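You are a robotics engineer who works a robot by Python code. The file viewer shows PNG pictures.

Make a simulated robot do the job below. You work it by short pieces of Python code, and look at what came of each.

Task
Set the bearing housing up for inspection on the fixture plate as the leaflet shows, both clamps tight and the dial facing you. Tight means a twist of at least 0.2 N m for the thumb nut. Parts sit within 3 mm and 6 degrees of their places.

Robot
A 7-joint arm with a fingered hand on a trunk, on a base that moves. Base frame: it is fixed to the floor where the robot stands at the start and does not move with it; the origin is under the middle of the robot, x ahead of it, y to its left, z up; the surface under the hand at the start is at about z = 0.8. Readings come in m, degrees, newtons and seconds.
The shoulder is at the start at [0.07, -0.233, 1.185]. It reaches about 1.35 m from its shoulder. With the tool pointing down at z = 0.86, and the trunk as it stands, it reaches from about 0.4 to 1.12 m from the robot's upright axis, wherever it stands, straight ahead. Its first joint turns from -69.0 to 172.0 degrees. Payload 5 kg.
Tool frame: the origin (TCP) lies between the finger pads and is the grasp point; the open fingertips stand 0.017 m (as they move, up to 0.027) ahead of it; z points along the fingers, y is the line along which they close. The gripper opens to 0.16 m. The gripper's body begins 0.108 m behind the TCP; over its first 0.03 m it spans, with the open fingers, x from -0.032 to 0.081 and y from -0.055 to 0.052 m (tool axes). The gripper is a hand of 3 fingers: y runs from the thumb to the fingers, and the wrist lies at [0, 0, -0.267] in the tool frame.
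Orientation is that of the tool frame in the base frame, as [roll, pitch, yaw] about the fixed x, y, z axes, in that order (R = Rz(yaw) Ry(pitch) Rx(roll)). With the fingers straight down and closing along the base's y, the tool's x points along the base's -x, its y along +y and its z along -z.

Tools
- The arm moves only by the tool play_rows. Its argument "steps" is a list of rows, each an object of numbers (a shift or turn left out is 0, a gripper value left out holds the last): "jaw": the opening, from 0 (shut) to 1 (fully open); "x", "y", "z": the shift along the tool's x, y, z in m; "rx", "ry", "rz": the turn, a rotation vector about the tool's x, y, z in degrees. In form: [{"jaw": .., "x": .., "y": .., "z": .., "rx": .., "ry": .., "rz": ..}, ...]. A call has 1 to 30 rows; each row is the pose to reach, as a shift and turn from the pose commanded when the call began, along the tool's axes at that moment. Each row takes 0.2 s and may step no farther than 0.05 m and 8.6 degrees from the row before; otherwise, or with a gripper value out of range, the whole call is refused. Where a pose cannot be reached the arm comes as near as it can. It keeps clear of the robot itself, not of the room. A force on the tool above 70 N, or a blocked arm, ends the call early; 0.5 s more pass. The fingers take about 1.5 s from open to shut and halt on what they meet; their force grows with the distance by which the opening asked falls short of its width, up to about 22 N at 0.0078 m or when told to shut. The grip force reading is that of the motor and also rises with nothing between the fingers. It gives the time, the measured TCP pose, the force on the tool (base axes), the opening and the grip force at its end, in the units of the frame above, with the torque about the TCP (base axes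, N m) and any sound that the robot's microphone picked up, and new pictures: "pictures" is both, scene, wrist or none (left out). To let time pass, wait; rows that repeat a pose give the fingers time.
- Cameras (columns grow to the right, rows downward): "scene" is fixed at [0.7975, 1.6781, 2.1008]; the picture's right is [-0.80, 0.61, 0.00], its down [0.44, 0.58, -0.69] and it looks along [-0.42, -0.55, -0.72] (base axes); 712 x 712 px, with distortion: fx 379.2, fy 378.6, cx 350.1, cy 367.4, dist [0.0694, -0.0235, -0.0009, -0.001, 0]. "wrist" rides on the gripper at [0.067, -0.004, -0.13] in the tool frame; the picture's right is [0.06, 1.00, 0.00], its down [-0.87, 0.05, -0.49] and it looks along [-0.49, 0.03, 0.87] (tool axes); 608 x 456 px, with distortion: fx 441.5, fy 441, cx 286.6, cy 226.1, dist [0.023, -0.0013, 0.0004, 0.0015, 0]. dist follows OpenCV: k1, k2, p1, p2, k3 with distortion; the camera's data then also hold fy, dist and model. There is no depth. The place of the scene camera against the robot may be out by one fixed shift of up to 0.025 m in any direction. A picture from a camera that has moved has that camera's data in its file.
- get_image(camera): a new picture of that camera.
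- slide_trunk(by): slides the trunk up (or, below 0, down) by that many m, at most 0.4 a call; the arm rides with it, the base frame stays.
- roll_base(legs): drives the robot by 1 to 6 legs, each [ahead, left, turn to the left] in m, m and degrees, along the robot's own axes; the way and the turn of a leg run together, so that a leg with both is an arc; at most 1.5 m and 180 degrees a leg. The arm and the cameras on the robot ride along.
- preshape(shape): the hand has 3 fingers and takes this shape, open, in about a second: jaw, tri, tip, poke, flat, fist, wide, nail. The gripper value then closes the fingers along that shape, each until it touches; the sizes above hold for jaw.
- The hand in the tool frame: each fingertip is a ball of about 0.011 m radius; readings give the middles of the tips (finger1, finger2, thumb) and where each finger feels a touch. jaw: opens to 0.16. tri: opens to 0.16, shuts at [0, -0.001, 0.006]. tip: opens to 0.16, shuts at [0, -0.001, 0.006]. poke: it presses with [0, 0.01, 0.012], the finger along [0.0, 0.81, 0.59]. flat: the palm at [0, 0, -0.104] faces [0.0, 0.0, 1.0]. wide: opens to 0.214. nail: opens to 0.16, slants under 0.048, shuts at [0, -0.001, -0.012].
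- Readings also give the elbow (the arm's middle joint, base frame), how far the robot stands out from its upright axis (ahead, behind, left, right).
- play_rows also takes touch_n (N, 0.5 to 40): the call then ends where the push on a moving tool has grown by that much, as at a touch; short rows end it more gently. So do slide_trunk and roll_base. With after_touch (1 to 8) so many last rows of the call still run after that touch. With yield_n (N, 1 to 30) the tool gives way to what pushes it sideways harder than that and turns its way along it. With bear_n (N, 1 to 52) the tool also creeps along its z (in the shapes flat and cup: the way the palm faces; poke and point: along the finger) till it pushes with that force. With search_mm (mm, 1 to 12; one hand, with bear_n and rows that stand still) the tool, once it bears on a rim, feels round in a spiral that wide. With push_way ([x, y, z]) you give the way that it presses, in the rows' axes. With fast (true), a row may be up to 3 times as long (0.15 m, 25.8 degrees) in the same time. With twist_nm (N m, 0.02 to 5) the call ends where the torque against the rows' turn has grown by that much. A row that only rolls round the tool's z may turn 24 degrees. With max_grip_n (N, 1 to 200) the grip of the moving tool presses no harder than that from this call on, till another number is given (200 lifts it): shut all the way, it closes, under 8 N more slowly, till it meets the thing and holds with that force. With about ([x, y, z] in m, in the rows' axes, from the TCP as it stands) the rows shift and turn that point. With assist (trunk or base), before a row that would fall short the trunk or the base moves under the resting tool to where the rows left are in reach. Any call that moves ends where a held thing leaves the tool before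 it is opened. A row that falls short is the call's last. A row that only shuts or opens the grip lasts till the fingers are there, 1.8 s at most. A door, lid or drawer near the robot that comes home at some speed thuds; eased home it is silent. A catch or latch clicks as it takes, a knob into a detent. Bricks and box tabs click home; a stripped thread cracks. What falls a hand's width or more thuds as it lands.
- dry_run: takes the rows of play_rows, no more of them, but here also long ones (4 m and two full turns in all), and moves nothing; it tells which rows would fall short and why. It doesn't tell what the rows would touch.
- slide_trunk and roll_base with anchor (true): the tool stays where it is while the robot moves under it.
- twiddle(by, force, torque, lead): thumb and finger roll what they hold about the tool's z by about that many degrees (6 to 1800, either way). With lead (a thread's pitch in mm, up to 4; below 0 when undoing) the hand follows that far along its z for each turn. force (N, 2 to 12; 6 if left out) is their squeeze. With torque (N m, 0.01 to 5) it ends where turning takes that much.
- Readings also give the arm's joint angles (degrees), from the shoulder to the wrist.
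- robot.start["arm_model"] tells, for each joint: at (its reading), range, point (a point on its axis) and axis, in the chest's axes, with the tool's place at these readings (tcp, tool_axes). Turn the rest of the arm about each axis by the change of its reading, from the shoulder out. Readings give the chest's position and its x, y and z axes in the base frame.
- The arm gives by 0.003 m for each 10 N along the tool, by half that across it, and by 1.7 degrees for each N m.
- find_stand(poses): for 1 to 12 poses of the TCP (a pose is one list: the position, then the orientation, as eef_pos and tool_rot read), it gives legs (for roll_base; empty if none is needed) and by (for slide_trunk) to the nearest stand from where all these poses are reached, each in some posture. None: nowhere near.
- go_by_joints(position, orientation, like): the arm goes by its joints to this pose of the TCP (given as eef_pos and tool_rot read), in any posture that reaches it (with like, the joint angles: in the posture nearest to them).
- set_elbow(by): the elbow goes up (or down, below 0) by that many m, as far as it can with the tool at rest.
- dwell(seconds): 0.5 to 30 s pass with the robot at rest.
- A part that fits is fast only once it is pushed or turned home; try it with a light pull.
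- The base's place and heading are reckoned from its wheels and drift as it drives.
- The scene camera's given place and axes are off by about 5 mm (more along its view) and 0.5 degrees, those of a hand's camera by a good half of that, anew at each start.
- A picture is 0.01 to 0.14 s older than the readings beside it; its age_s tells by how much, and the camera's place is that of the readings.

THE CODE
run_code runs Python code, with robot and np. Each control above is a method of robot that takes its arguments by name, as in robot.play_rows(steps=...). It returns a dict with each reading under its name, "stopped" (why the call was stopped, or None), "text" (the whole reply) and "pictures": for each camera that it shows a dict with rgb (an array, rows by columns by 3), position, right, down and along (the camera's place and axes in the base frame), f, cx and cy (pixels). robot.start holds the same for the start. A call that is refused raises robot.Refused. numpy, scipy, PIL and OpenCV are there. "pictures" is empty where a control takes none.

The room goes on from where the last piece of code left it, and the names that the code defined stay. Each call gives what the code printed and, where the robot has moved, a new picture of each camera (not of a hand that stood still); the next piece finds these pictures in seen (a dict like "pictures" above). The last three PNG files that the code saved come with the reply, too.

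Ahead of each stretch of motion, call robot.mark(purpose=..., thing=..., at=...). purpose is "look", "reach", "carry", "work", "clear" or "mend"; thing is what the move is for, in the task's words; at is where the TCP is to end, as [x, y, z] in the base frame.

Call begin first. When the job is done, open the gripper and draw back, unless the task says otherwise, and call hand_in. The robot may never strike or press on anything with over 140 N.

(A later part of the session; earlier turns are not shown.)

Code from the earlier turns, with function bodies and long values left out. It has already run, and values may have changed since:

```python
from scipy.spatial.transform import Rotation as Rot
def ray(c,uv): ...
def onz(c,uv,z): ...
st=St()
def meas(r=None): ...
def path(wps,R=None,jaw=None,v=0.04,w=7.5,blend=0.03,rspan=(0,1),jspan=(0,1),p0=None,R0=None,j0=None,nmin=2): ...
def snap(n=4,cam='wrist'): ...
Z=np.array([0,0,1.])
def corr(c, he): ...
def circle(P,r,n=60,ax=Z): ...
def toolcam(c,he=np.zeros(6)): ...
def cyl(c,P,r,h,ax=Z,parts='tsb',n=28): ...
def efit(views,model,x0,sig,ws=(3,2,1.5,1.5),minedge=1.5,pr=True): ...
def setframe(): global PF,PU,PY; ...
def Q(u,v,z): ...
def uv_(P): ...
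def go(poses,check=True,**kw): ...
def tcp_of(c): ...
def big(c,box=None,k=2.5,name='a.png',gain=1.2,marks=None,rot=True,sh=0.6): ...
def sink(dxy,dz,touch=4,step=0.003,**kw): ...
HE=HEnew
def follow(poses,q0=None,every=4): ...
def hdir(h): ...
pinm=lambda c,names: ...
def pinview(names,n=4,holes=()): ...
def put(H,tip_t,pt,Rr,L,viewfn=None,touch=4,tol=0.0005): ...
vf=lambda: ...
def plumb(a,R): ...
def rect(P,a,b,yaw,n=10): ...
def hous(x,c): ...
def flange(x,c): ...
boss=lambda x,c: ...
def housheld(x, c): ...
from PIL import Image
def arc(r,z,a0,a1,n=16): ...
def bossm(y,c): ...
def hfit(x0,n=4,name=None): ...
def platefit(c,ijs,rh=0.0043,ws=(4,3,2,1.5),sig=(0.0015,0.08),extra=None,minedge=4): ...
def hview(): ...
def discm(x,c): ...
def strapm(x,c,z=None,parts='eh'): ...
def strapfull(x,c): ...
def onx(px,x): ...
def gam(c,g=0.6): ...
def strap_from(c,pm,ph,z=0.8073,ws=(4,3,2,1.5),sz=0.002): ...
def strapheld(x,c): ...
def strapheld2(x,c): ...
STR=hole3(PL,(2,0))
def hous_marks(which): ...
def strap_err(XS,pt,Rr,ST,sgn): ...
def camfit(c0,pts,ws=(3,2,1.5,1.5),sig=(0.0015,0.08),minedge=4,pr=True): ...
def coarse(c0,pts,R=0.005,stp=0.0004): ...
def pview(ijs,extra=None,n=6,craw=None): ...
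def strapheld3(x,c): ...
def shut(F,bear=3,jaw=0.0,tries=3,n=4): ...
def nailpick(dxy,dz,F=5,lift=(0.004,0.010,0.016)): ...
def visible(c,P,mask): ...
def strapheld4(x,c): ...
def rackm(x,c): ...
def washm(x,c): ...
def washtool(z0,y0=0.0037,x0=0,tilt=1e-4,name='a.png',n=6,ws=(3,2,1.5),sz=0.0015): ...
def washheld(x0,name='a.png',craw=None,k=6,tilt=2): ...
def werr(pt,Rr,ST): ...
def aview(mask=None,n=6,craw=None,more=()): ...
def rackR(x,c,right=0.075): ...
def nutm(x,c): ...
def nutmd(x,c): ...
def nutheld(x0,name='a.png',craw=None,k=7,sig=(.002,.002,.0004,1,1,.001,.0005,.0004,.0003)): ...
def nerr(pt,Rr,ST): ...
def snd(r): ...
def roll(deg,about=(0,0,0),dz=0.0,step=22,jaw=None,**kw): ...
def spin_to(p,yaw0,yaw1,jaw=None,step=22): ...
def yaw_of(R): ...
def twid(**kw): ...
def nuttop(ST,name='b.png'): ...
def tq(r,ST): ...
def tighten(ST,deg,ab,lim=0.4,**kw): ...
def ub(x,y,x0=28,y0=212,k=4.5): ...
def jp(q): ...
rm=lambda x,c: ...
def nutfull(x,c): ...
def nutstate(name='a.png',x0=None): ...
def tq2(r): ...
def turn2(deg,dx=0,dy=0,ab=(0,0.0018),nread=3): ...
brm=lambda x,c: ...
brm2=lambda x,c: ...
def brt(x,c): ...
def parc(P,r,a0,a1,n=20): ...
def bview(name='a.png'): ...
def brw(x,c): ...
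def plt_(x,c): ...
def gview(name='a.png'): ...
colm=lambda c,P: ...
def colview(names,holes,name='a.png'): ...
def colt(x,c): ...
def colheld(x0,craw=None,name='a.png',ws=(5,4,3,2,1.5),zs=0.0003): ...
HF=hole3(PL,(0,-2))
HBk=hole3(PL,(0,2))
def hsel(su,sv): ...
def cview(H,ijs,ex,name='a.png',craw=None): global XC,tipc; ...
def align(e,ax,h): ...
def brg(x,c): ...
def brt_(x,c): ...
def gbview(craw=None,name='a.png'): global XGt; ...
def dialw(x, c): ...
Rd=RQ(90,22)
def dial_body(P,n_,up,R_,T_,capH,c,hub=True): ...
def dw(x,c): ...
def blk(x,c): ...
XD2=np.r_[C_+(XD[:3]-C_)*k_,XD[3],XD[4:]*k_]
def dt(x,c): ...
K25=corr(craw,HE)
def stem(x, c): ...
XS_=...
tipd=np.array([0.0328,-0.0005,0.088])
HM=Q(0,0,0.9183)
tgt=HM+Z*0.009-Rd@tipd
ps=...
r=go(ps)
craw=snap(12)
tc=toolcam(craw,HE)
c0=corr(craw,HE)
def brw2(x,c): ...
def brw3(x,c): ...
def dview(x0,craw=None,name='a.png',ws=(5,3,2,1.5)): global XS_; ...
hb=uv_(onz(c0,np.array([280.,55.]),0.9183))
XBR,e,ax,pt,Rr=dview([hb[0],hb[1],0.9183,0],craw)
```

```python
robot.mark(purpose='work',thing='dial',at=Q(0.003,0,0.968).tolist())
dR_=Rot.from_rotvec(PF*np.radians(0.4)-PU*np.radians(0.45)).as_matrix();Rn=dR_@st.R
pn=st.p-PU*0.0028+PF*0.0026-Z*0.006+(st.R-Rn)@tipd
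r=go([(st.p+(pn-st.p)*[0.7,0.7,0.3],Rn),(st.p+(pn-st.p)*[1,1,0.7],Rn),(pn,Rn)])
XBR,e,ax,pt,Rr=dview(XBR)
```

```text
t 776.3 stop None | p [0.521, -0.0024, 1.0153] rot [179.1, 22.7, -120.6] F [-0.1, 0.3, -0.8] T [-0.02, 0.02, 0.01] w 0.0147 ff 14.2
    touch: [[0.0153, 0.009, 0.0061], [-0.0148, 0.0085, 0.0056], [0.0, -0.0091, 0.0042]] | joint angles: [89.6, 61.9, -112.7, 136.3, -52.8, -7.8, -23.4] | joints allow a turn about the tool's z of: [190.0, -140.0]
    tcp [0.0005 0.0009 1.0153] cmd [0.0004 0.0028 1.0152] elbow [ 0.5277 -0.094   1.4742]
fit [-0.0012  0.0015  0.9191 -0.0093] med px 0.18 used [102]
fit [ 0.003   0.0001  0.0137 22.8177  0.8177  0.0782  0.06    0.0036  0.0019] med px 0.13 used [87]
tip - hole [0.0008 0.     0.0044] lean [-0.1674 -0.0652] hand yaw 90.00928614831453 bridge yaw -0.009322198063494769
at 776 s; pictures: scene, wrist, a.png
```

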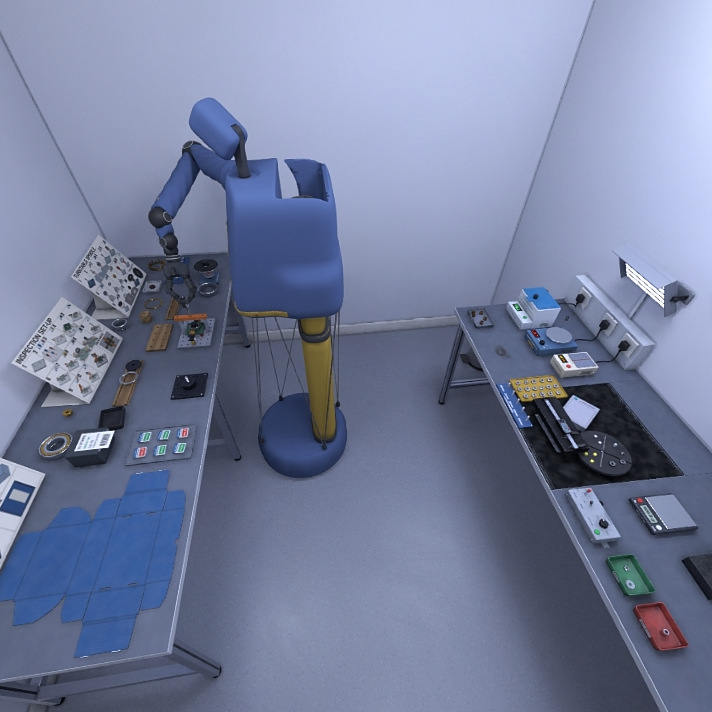

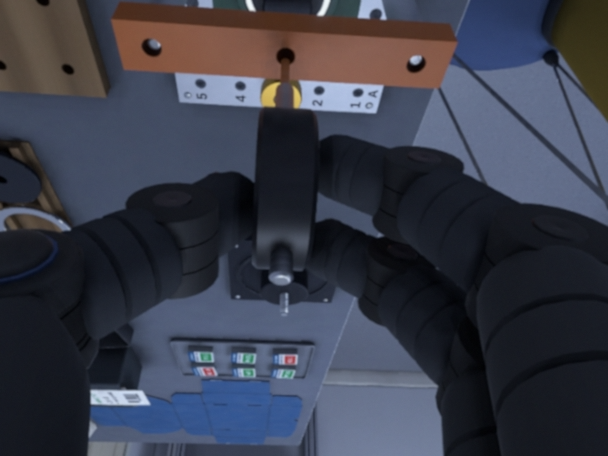

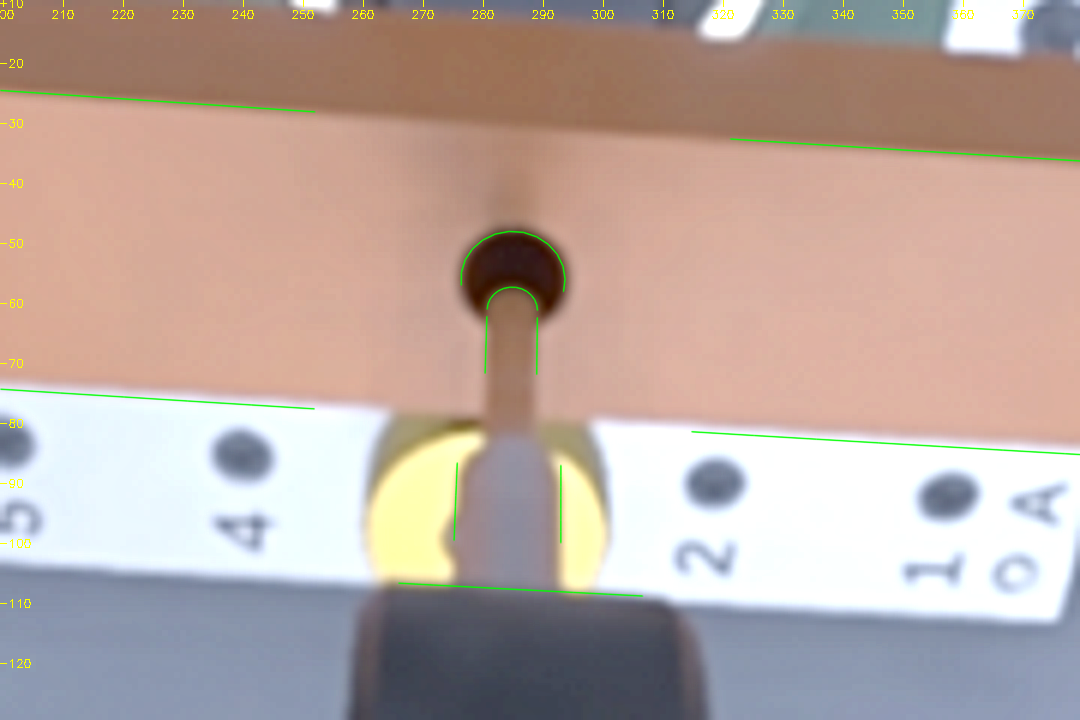

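```python
z0=meas()[0][2]
r=sink(-PU*0.0004,-0.051,touch=3.5,step=0.003);print('sank',z0-meas()[0][2],snd(r))
craw=snap(12);c0=corr(craw,HE);pt,Rr=tcp_of(c0);tc=toolcam(craw,HE)
big(gam(c0),(100,30,480,300),3,'a.png',1.2)
```

```text
t 780.3 stop stopped in row 17: the force on the tool changed by as much as was asked; the commanded pose now lies on the row's line, as far along as the tool got | p [0.5199, -0.0036, 0.969] rot [179.0, 22.6, -120.7] F [0.2, 0.2, -0.2] T [0.02, -0.05, -0.01] w 0.0146 ff 13.7
    touch: [[0.015, 0.0091, 0.0066], [-0.0145, 0.0093, 0.0057], [0.0004, -0.0095, 0.0039]] | joint angles: [85.0, 60.9, -114.2, 133.3, -49.3, -11.0, -27.6] | joints allow a turn about the tool's z of: [200.0, -140.0] | stopped in row 17: the force on the tool changed by as much as was asked; the commanded pose now lies on the row's line, as far along as the tool got
    tcp [0.0021 0.0006 0.969 ] cmd [0.0021 0.0006 0.969 ] elbow [ 0.525  -0.0895  1.4467]
sank 0.04630000000000012 []
at 780 s; pictures: scene, wrist, a.png
```

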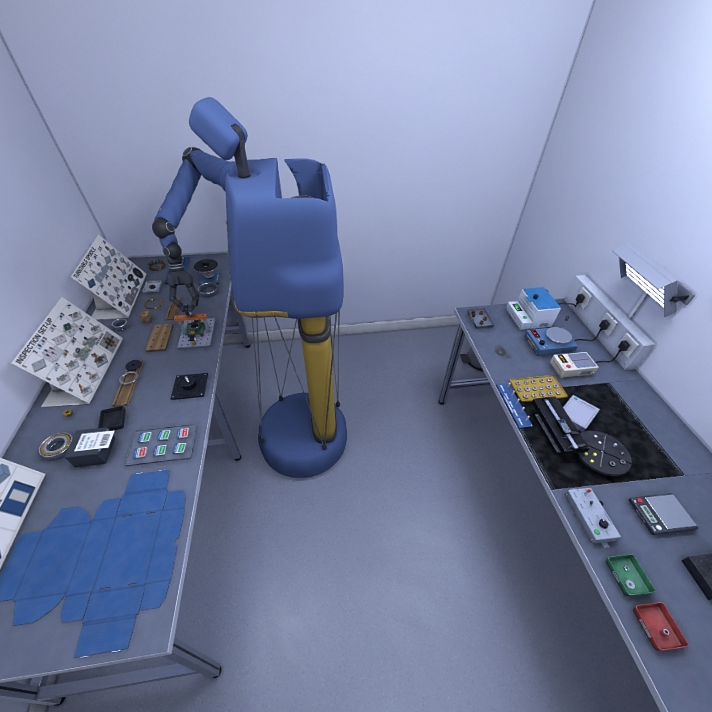

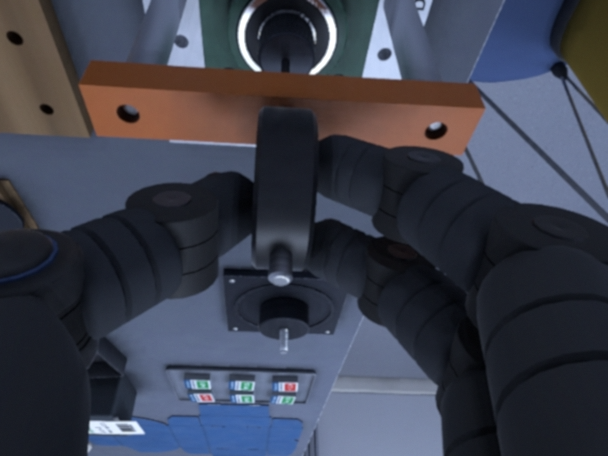

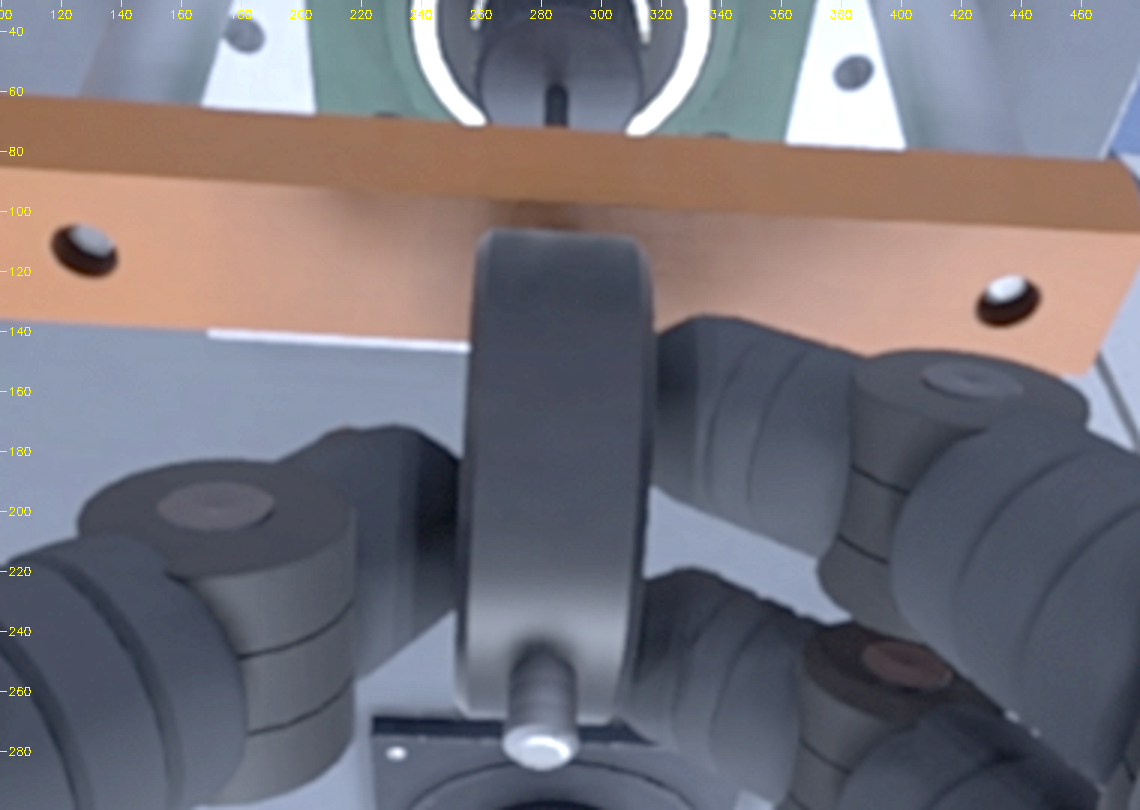

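```python
robot.mark(purpose='clear',thing='dial',at=Q(0.03,0,1.06).tolist())
r=go([(st.p,st.R,0.11),(st.p,st.R,0.18),(st.p,st.R,0.28)],check=False);print(snd(r))
craw=snap(12);c0=corr(craw,HE);pt,Rr=tcp_of(c0)
def brw4(x,c):
    a_=PF*np.cos(np.radians(x[3]))+PU*np.sin(np.radians(x[3]));b_=np.cross(a_,Z);P=Q(*x[:3])
    L=[parc(P+a_*s,0.00395,100,260,12) for s in(0.06,-0.06)]
    for sg in(1,-1):
        s1=np.linspace(0.02,0.07,12)[:,None]
        L+=[P+a_*s1*sg+b_*0.0121,P+a_*s1*sg+b_*0.0121-Z*0.016,P+a_*0.0751*sg+b_*np.linspace(-0.008,0.011,8)[:,None]]
    L+=[P+a_*np.linspace(0.02,0.07,12)[:,None]-b_*0.0121]
    return L
XB4=efit([gam(c0)],brw4,XBR,[.003,.003,.002,1],ws=(5,3,2,1.5))
XDf=efit([gam(c0)],dw,np.r_[XB4[:2],XB4[2]+0.0365,0,XD2[4:]],[.002,.002,.002,3,.0001,.0002,.0003],ws=(5,3,2,1.5))
print('dial - hole',XDf[:3]-XB4[:3],'yaw dial',XDf[3],'bridge',XB4[3])
big(gam(c0),(70,30,500,300),2.8,'a.png',1.2,marks=brw4(XB4,c0)+dw(XDf,c0))
```

```text
t 782.0 stop None | p [0.5197, -0.0035, 0.9691] rot [179.0, 22.6, -120.7] F [-0.1, -0.2, 0.4] T [0.02, 0.0, -0.01] w 0.0448 ff 0.0
    mean force: [0.17, -0.19, -0.05] | joint angles: [85.0, 60.9, -114.2, 133.3, -49.3, -11.0, -27.6] | joints allow a turn about the tool's z of: [200.0, -140.0]
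    tcp [0.0021 0.0003 0.9691] cmd [0.0021 0.0006 0.969 ] elbow [ 0.525  -0.0895  1.4467]
[]
fit [-0.0026  0.0018  0.918   0.1521] med px 0.21 used [98]
fit [-0.001   0.0017  0.9551  0.0097  0.0271  0.0086  0.0349] med px 0.13 used [71]
dial - hole [ 0.0016 -0.0001  0.0371] yaw dial 0.009697203699334968 bridge 0.15209190137053719
at 782 s; pictures: scene, wrist, a.png
```

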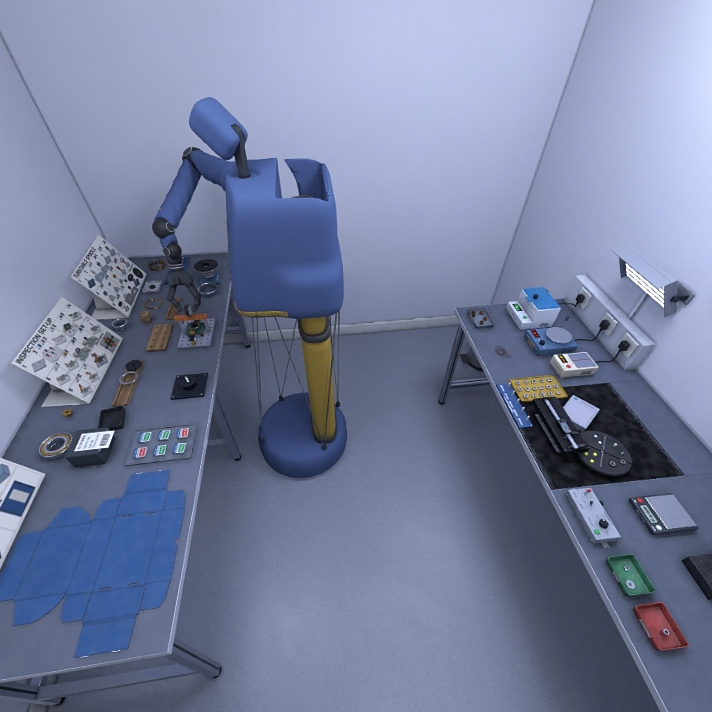

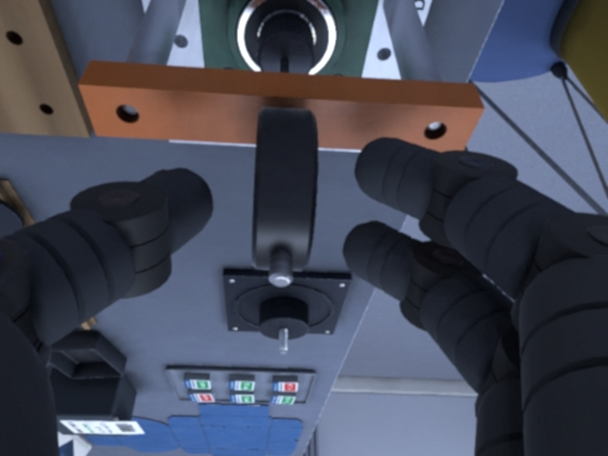

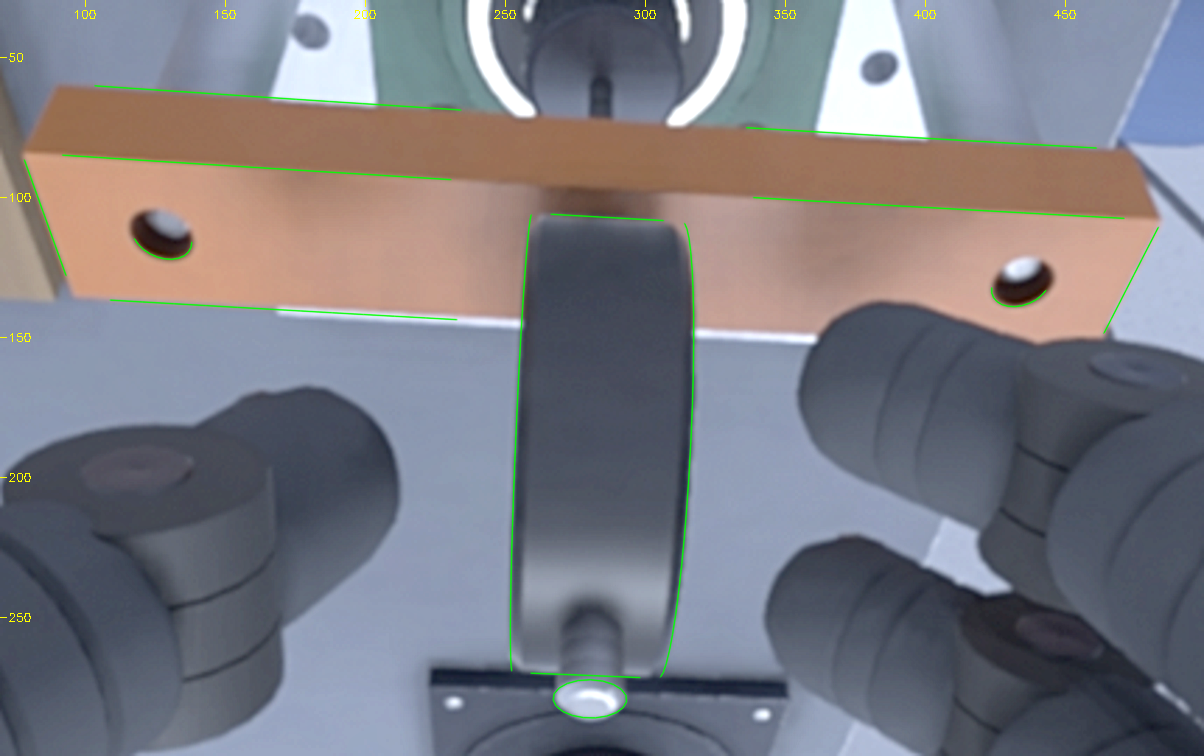

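```python
st.p,st.R=pt.copy(),Rr.copy()
end=Q(0.15,0.0,1.02)
robot.mark(purpose='clear',thing='dial',at=end.tolist())
r=go(path([st.p-st.R[:,2]*0.06,end],Rd,jaw=1.0,blend=0.035,v=0.03,jspan=(0.2,0.9)))
craw=snap(16);c0=corr(craw,HE)
big(gam(c0),(130,0,460,300),3.6,'a.png',1.15)
Image.open('a.png').rotate(180).save('a.png')
sc=snap(12,'scene')
big(sc,(20,200,260,440),4.4,'b.png',1.2)
print(robot.start['pictures'].keys())
```

```text
t 784.1 stop None | p [0.4421, -0.1315, 1.0206] rot [-179.9, 21.8, -120.8] F [-0.1, 0.2, 0.1] T [0.01, -0.01, 0.02] w 0.1498 ff 0.1
    joint angles: [92.5, 79.0, -113.2, 132.2, -57.4, 0.5, -41.3] | joints allow a turn about the tool's z of: [210.0, -130.0]
    tcp [ 0.1518 -0.0013  1.0206] cmd [ 0.15 -0.    1.02] elbow [ 0.5971 -0.2461  1.4818]
dict_keys(['scene', 'wrist'])
at 784 s; pictures: scene, wrist, a.png, b.png
```

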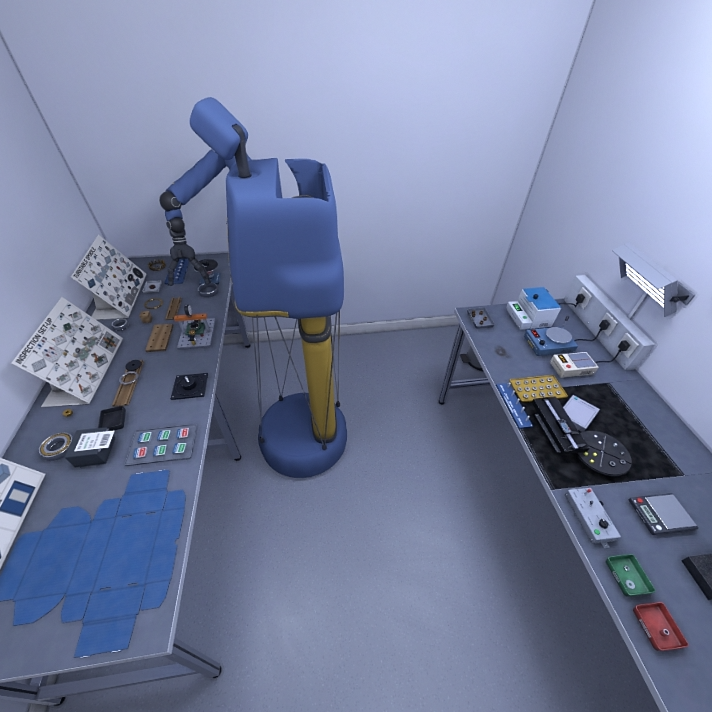

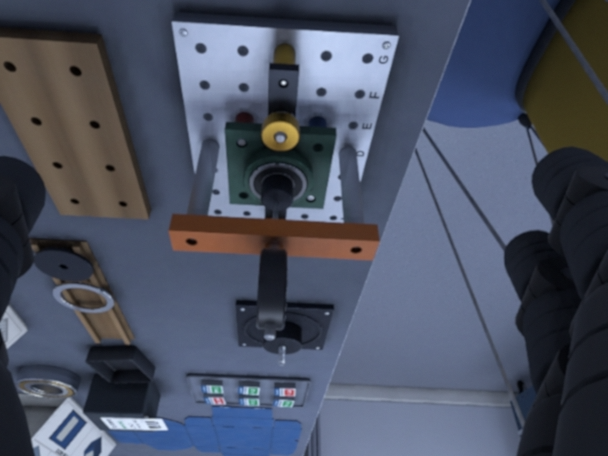

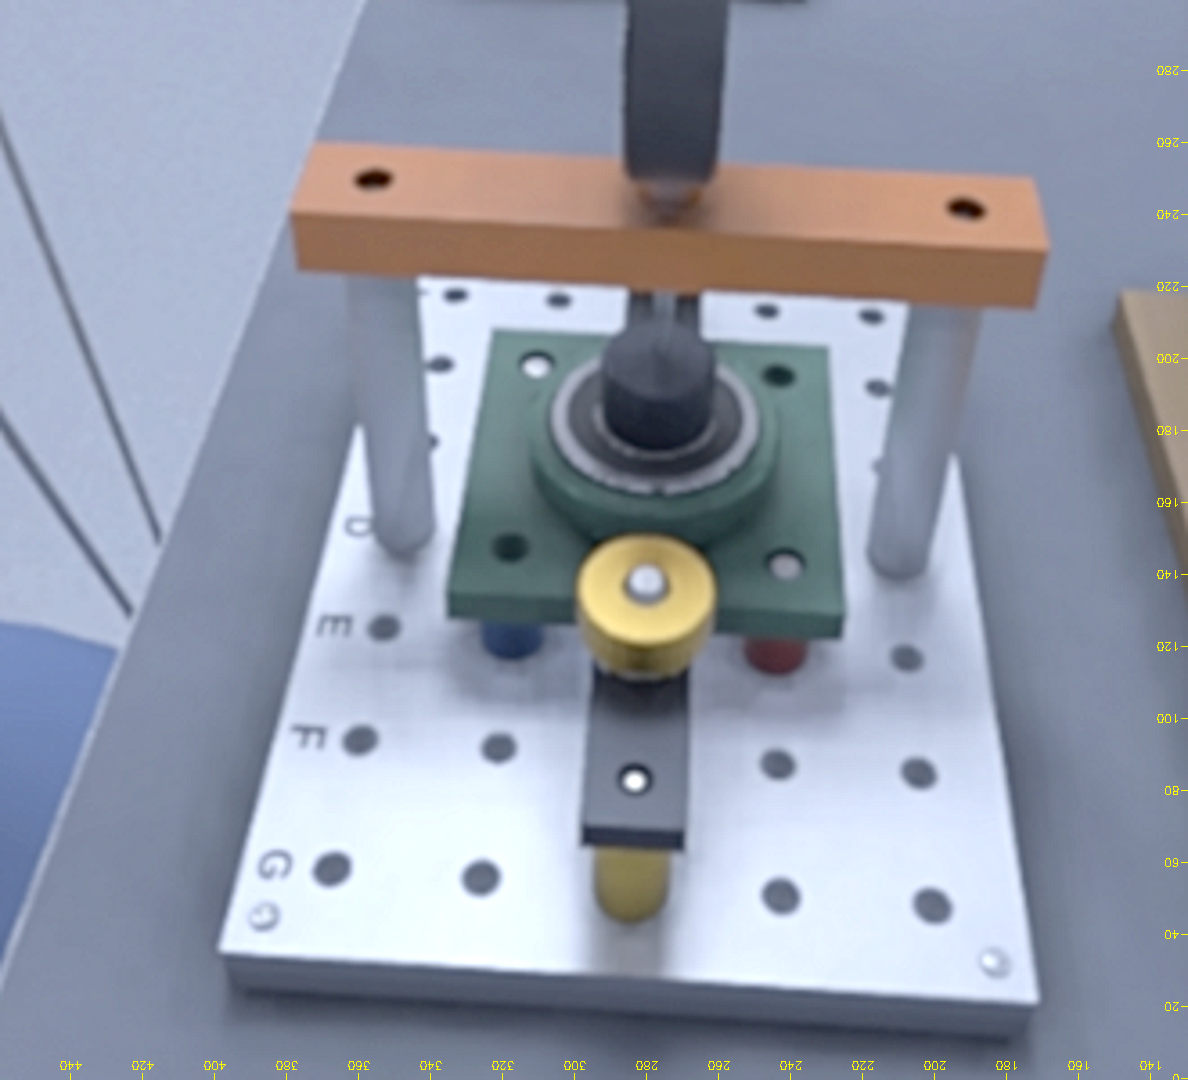

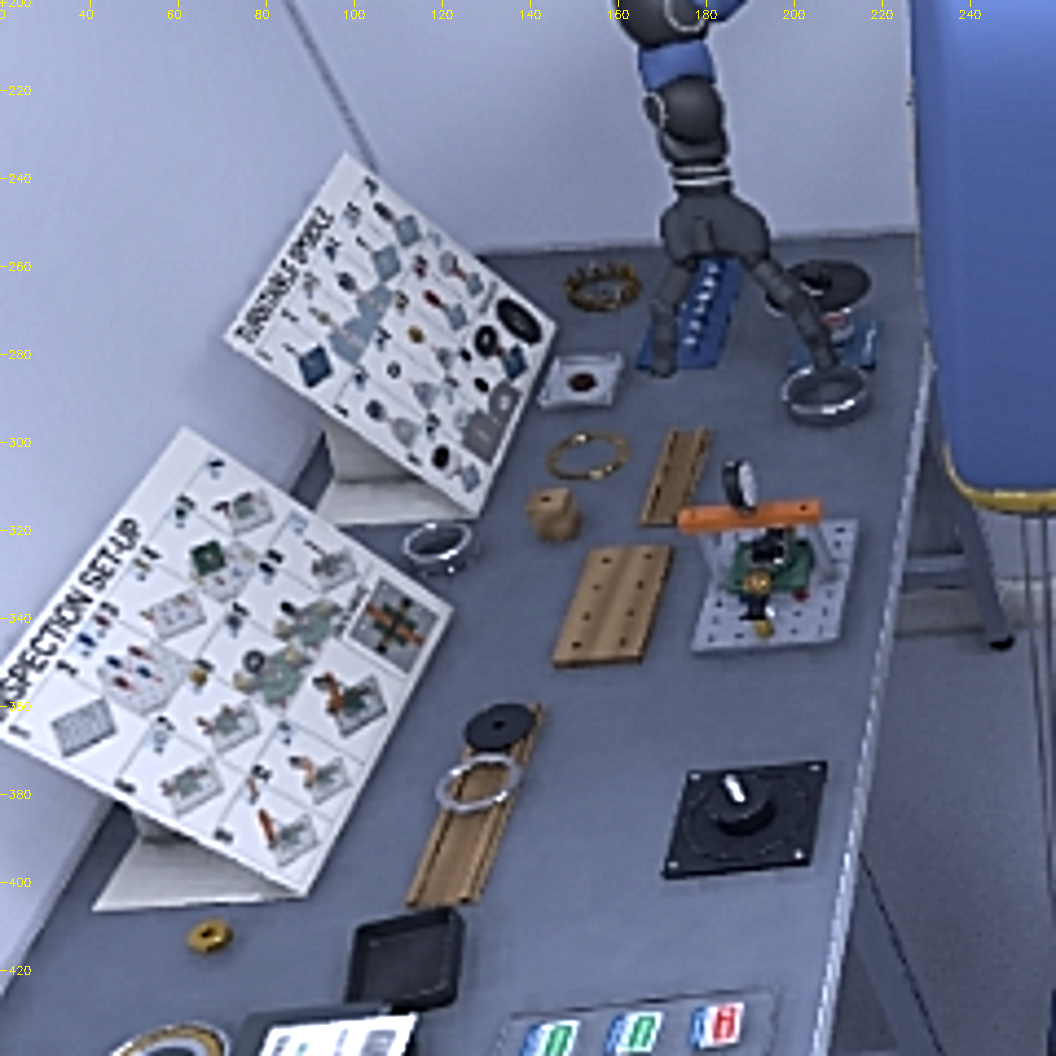

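```python
s0=robot.start['pictures']['scene']
a_=Image.fromarray(s0['rgb']).crop((0,220,250,480)).resize((750,780),Image.BICUBIC);b_=Image.fromarray(sc['rgb']).crop((0,220,250,480)).resize((750,780),Image.BICUBIC)
im_=Image.new('RGB',(1500,780));im_.paste(a_,(0,0));im_.paste(b_,(750,0));im_.save('a.png')
d,pt,Rr=pview([(3,2),(3,1),(3,-1),(3,-2),(2,2),(2,1),(2,-1),(2,-2),(1,2),(1,-2)],craw=craw)
mk=cyl(d,HF+Z*0.09,0.008,0.09,parts='sb')+cyl(d,HBk+Z*0.09,0.008,0.09,parts='sb')+brw2([0,0,0.9183,0],d)+cyl(d,Q(0,0,0.874),0.0128,0.018)+[circle(Q(0,0,0.856),0.0235,40)]+cyl(d,np.r_[STR[:2],0.867],0.0133,0.011)+dw([0,0,0.955,0,0.027,0.0088,0.035],d)
big(gam(d),(150,10,410,350),3.2,'b.png',1.1,marks=mk)
```

```text
fit [ 0.0001  0.0004  0.0001 -0.0396  0.0033  0.0109] med px 0.35 used [200]
tcp [ 0.154  -0.0012  1.0193] cmd [ 0.15 -0.    1.02] meas [ 0.1518 -0.0013  1.0206]
at 784 s; pictures: a.png, b.png
```

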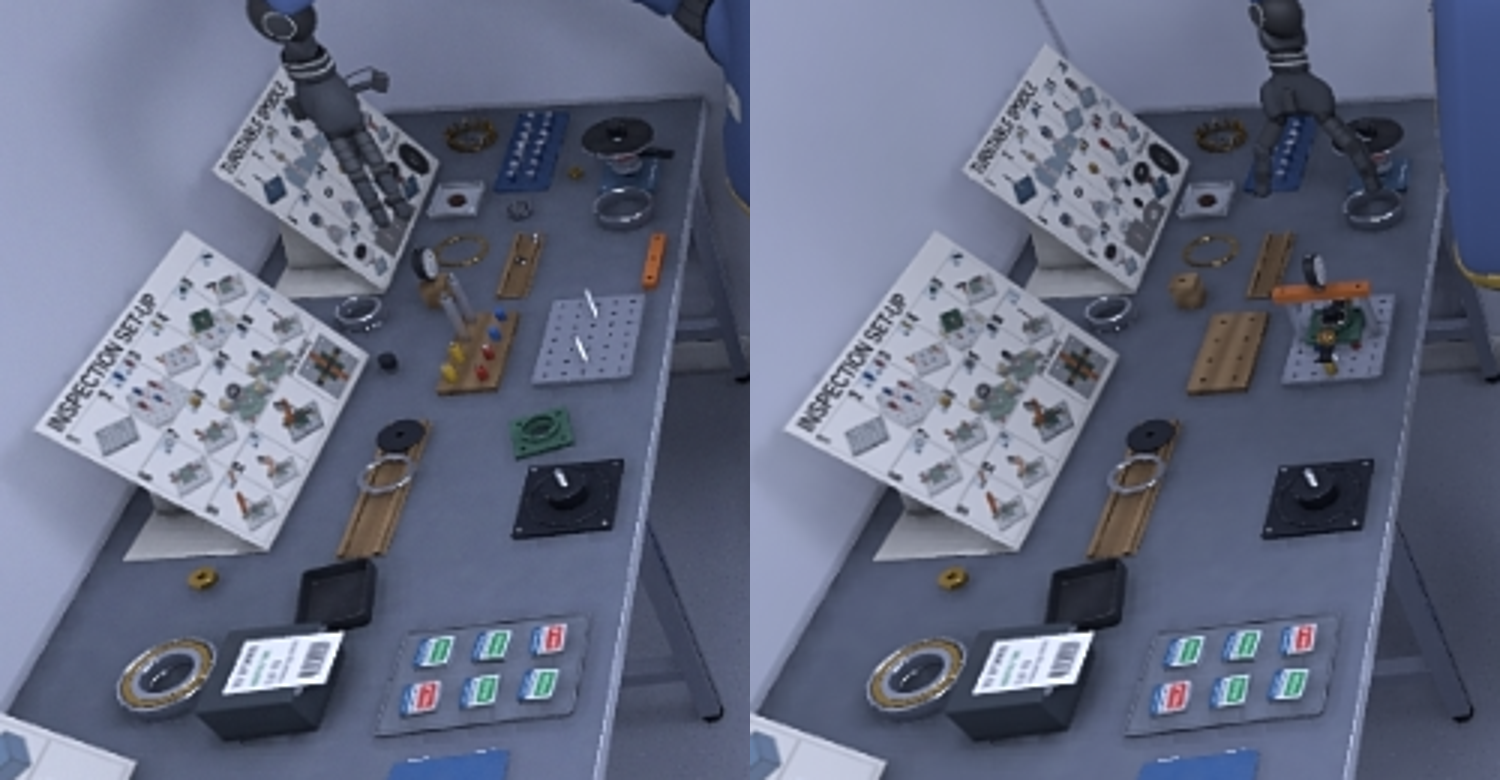

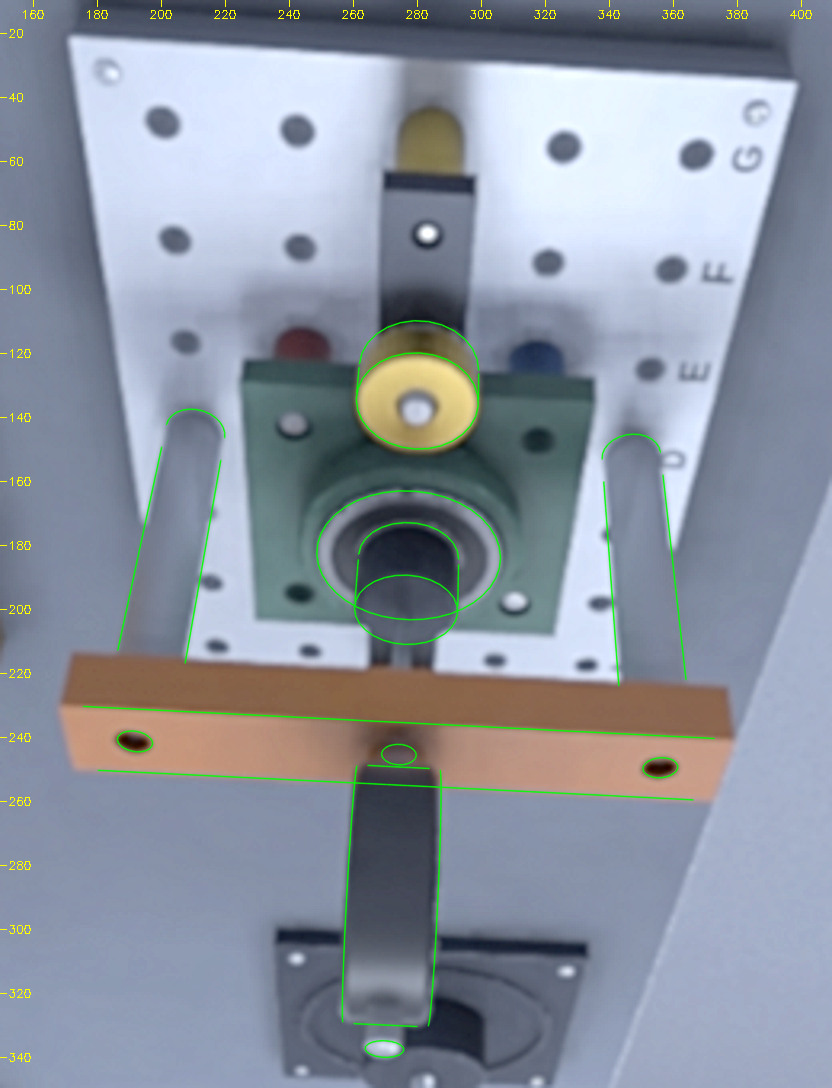

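Request:
hand_in()

```text
Handed in.
```

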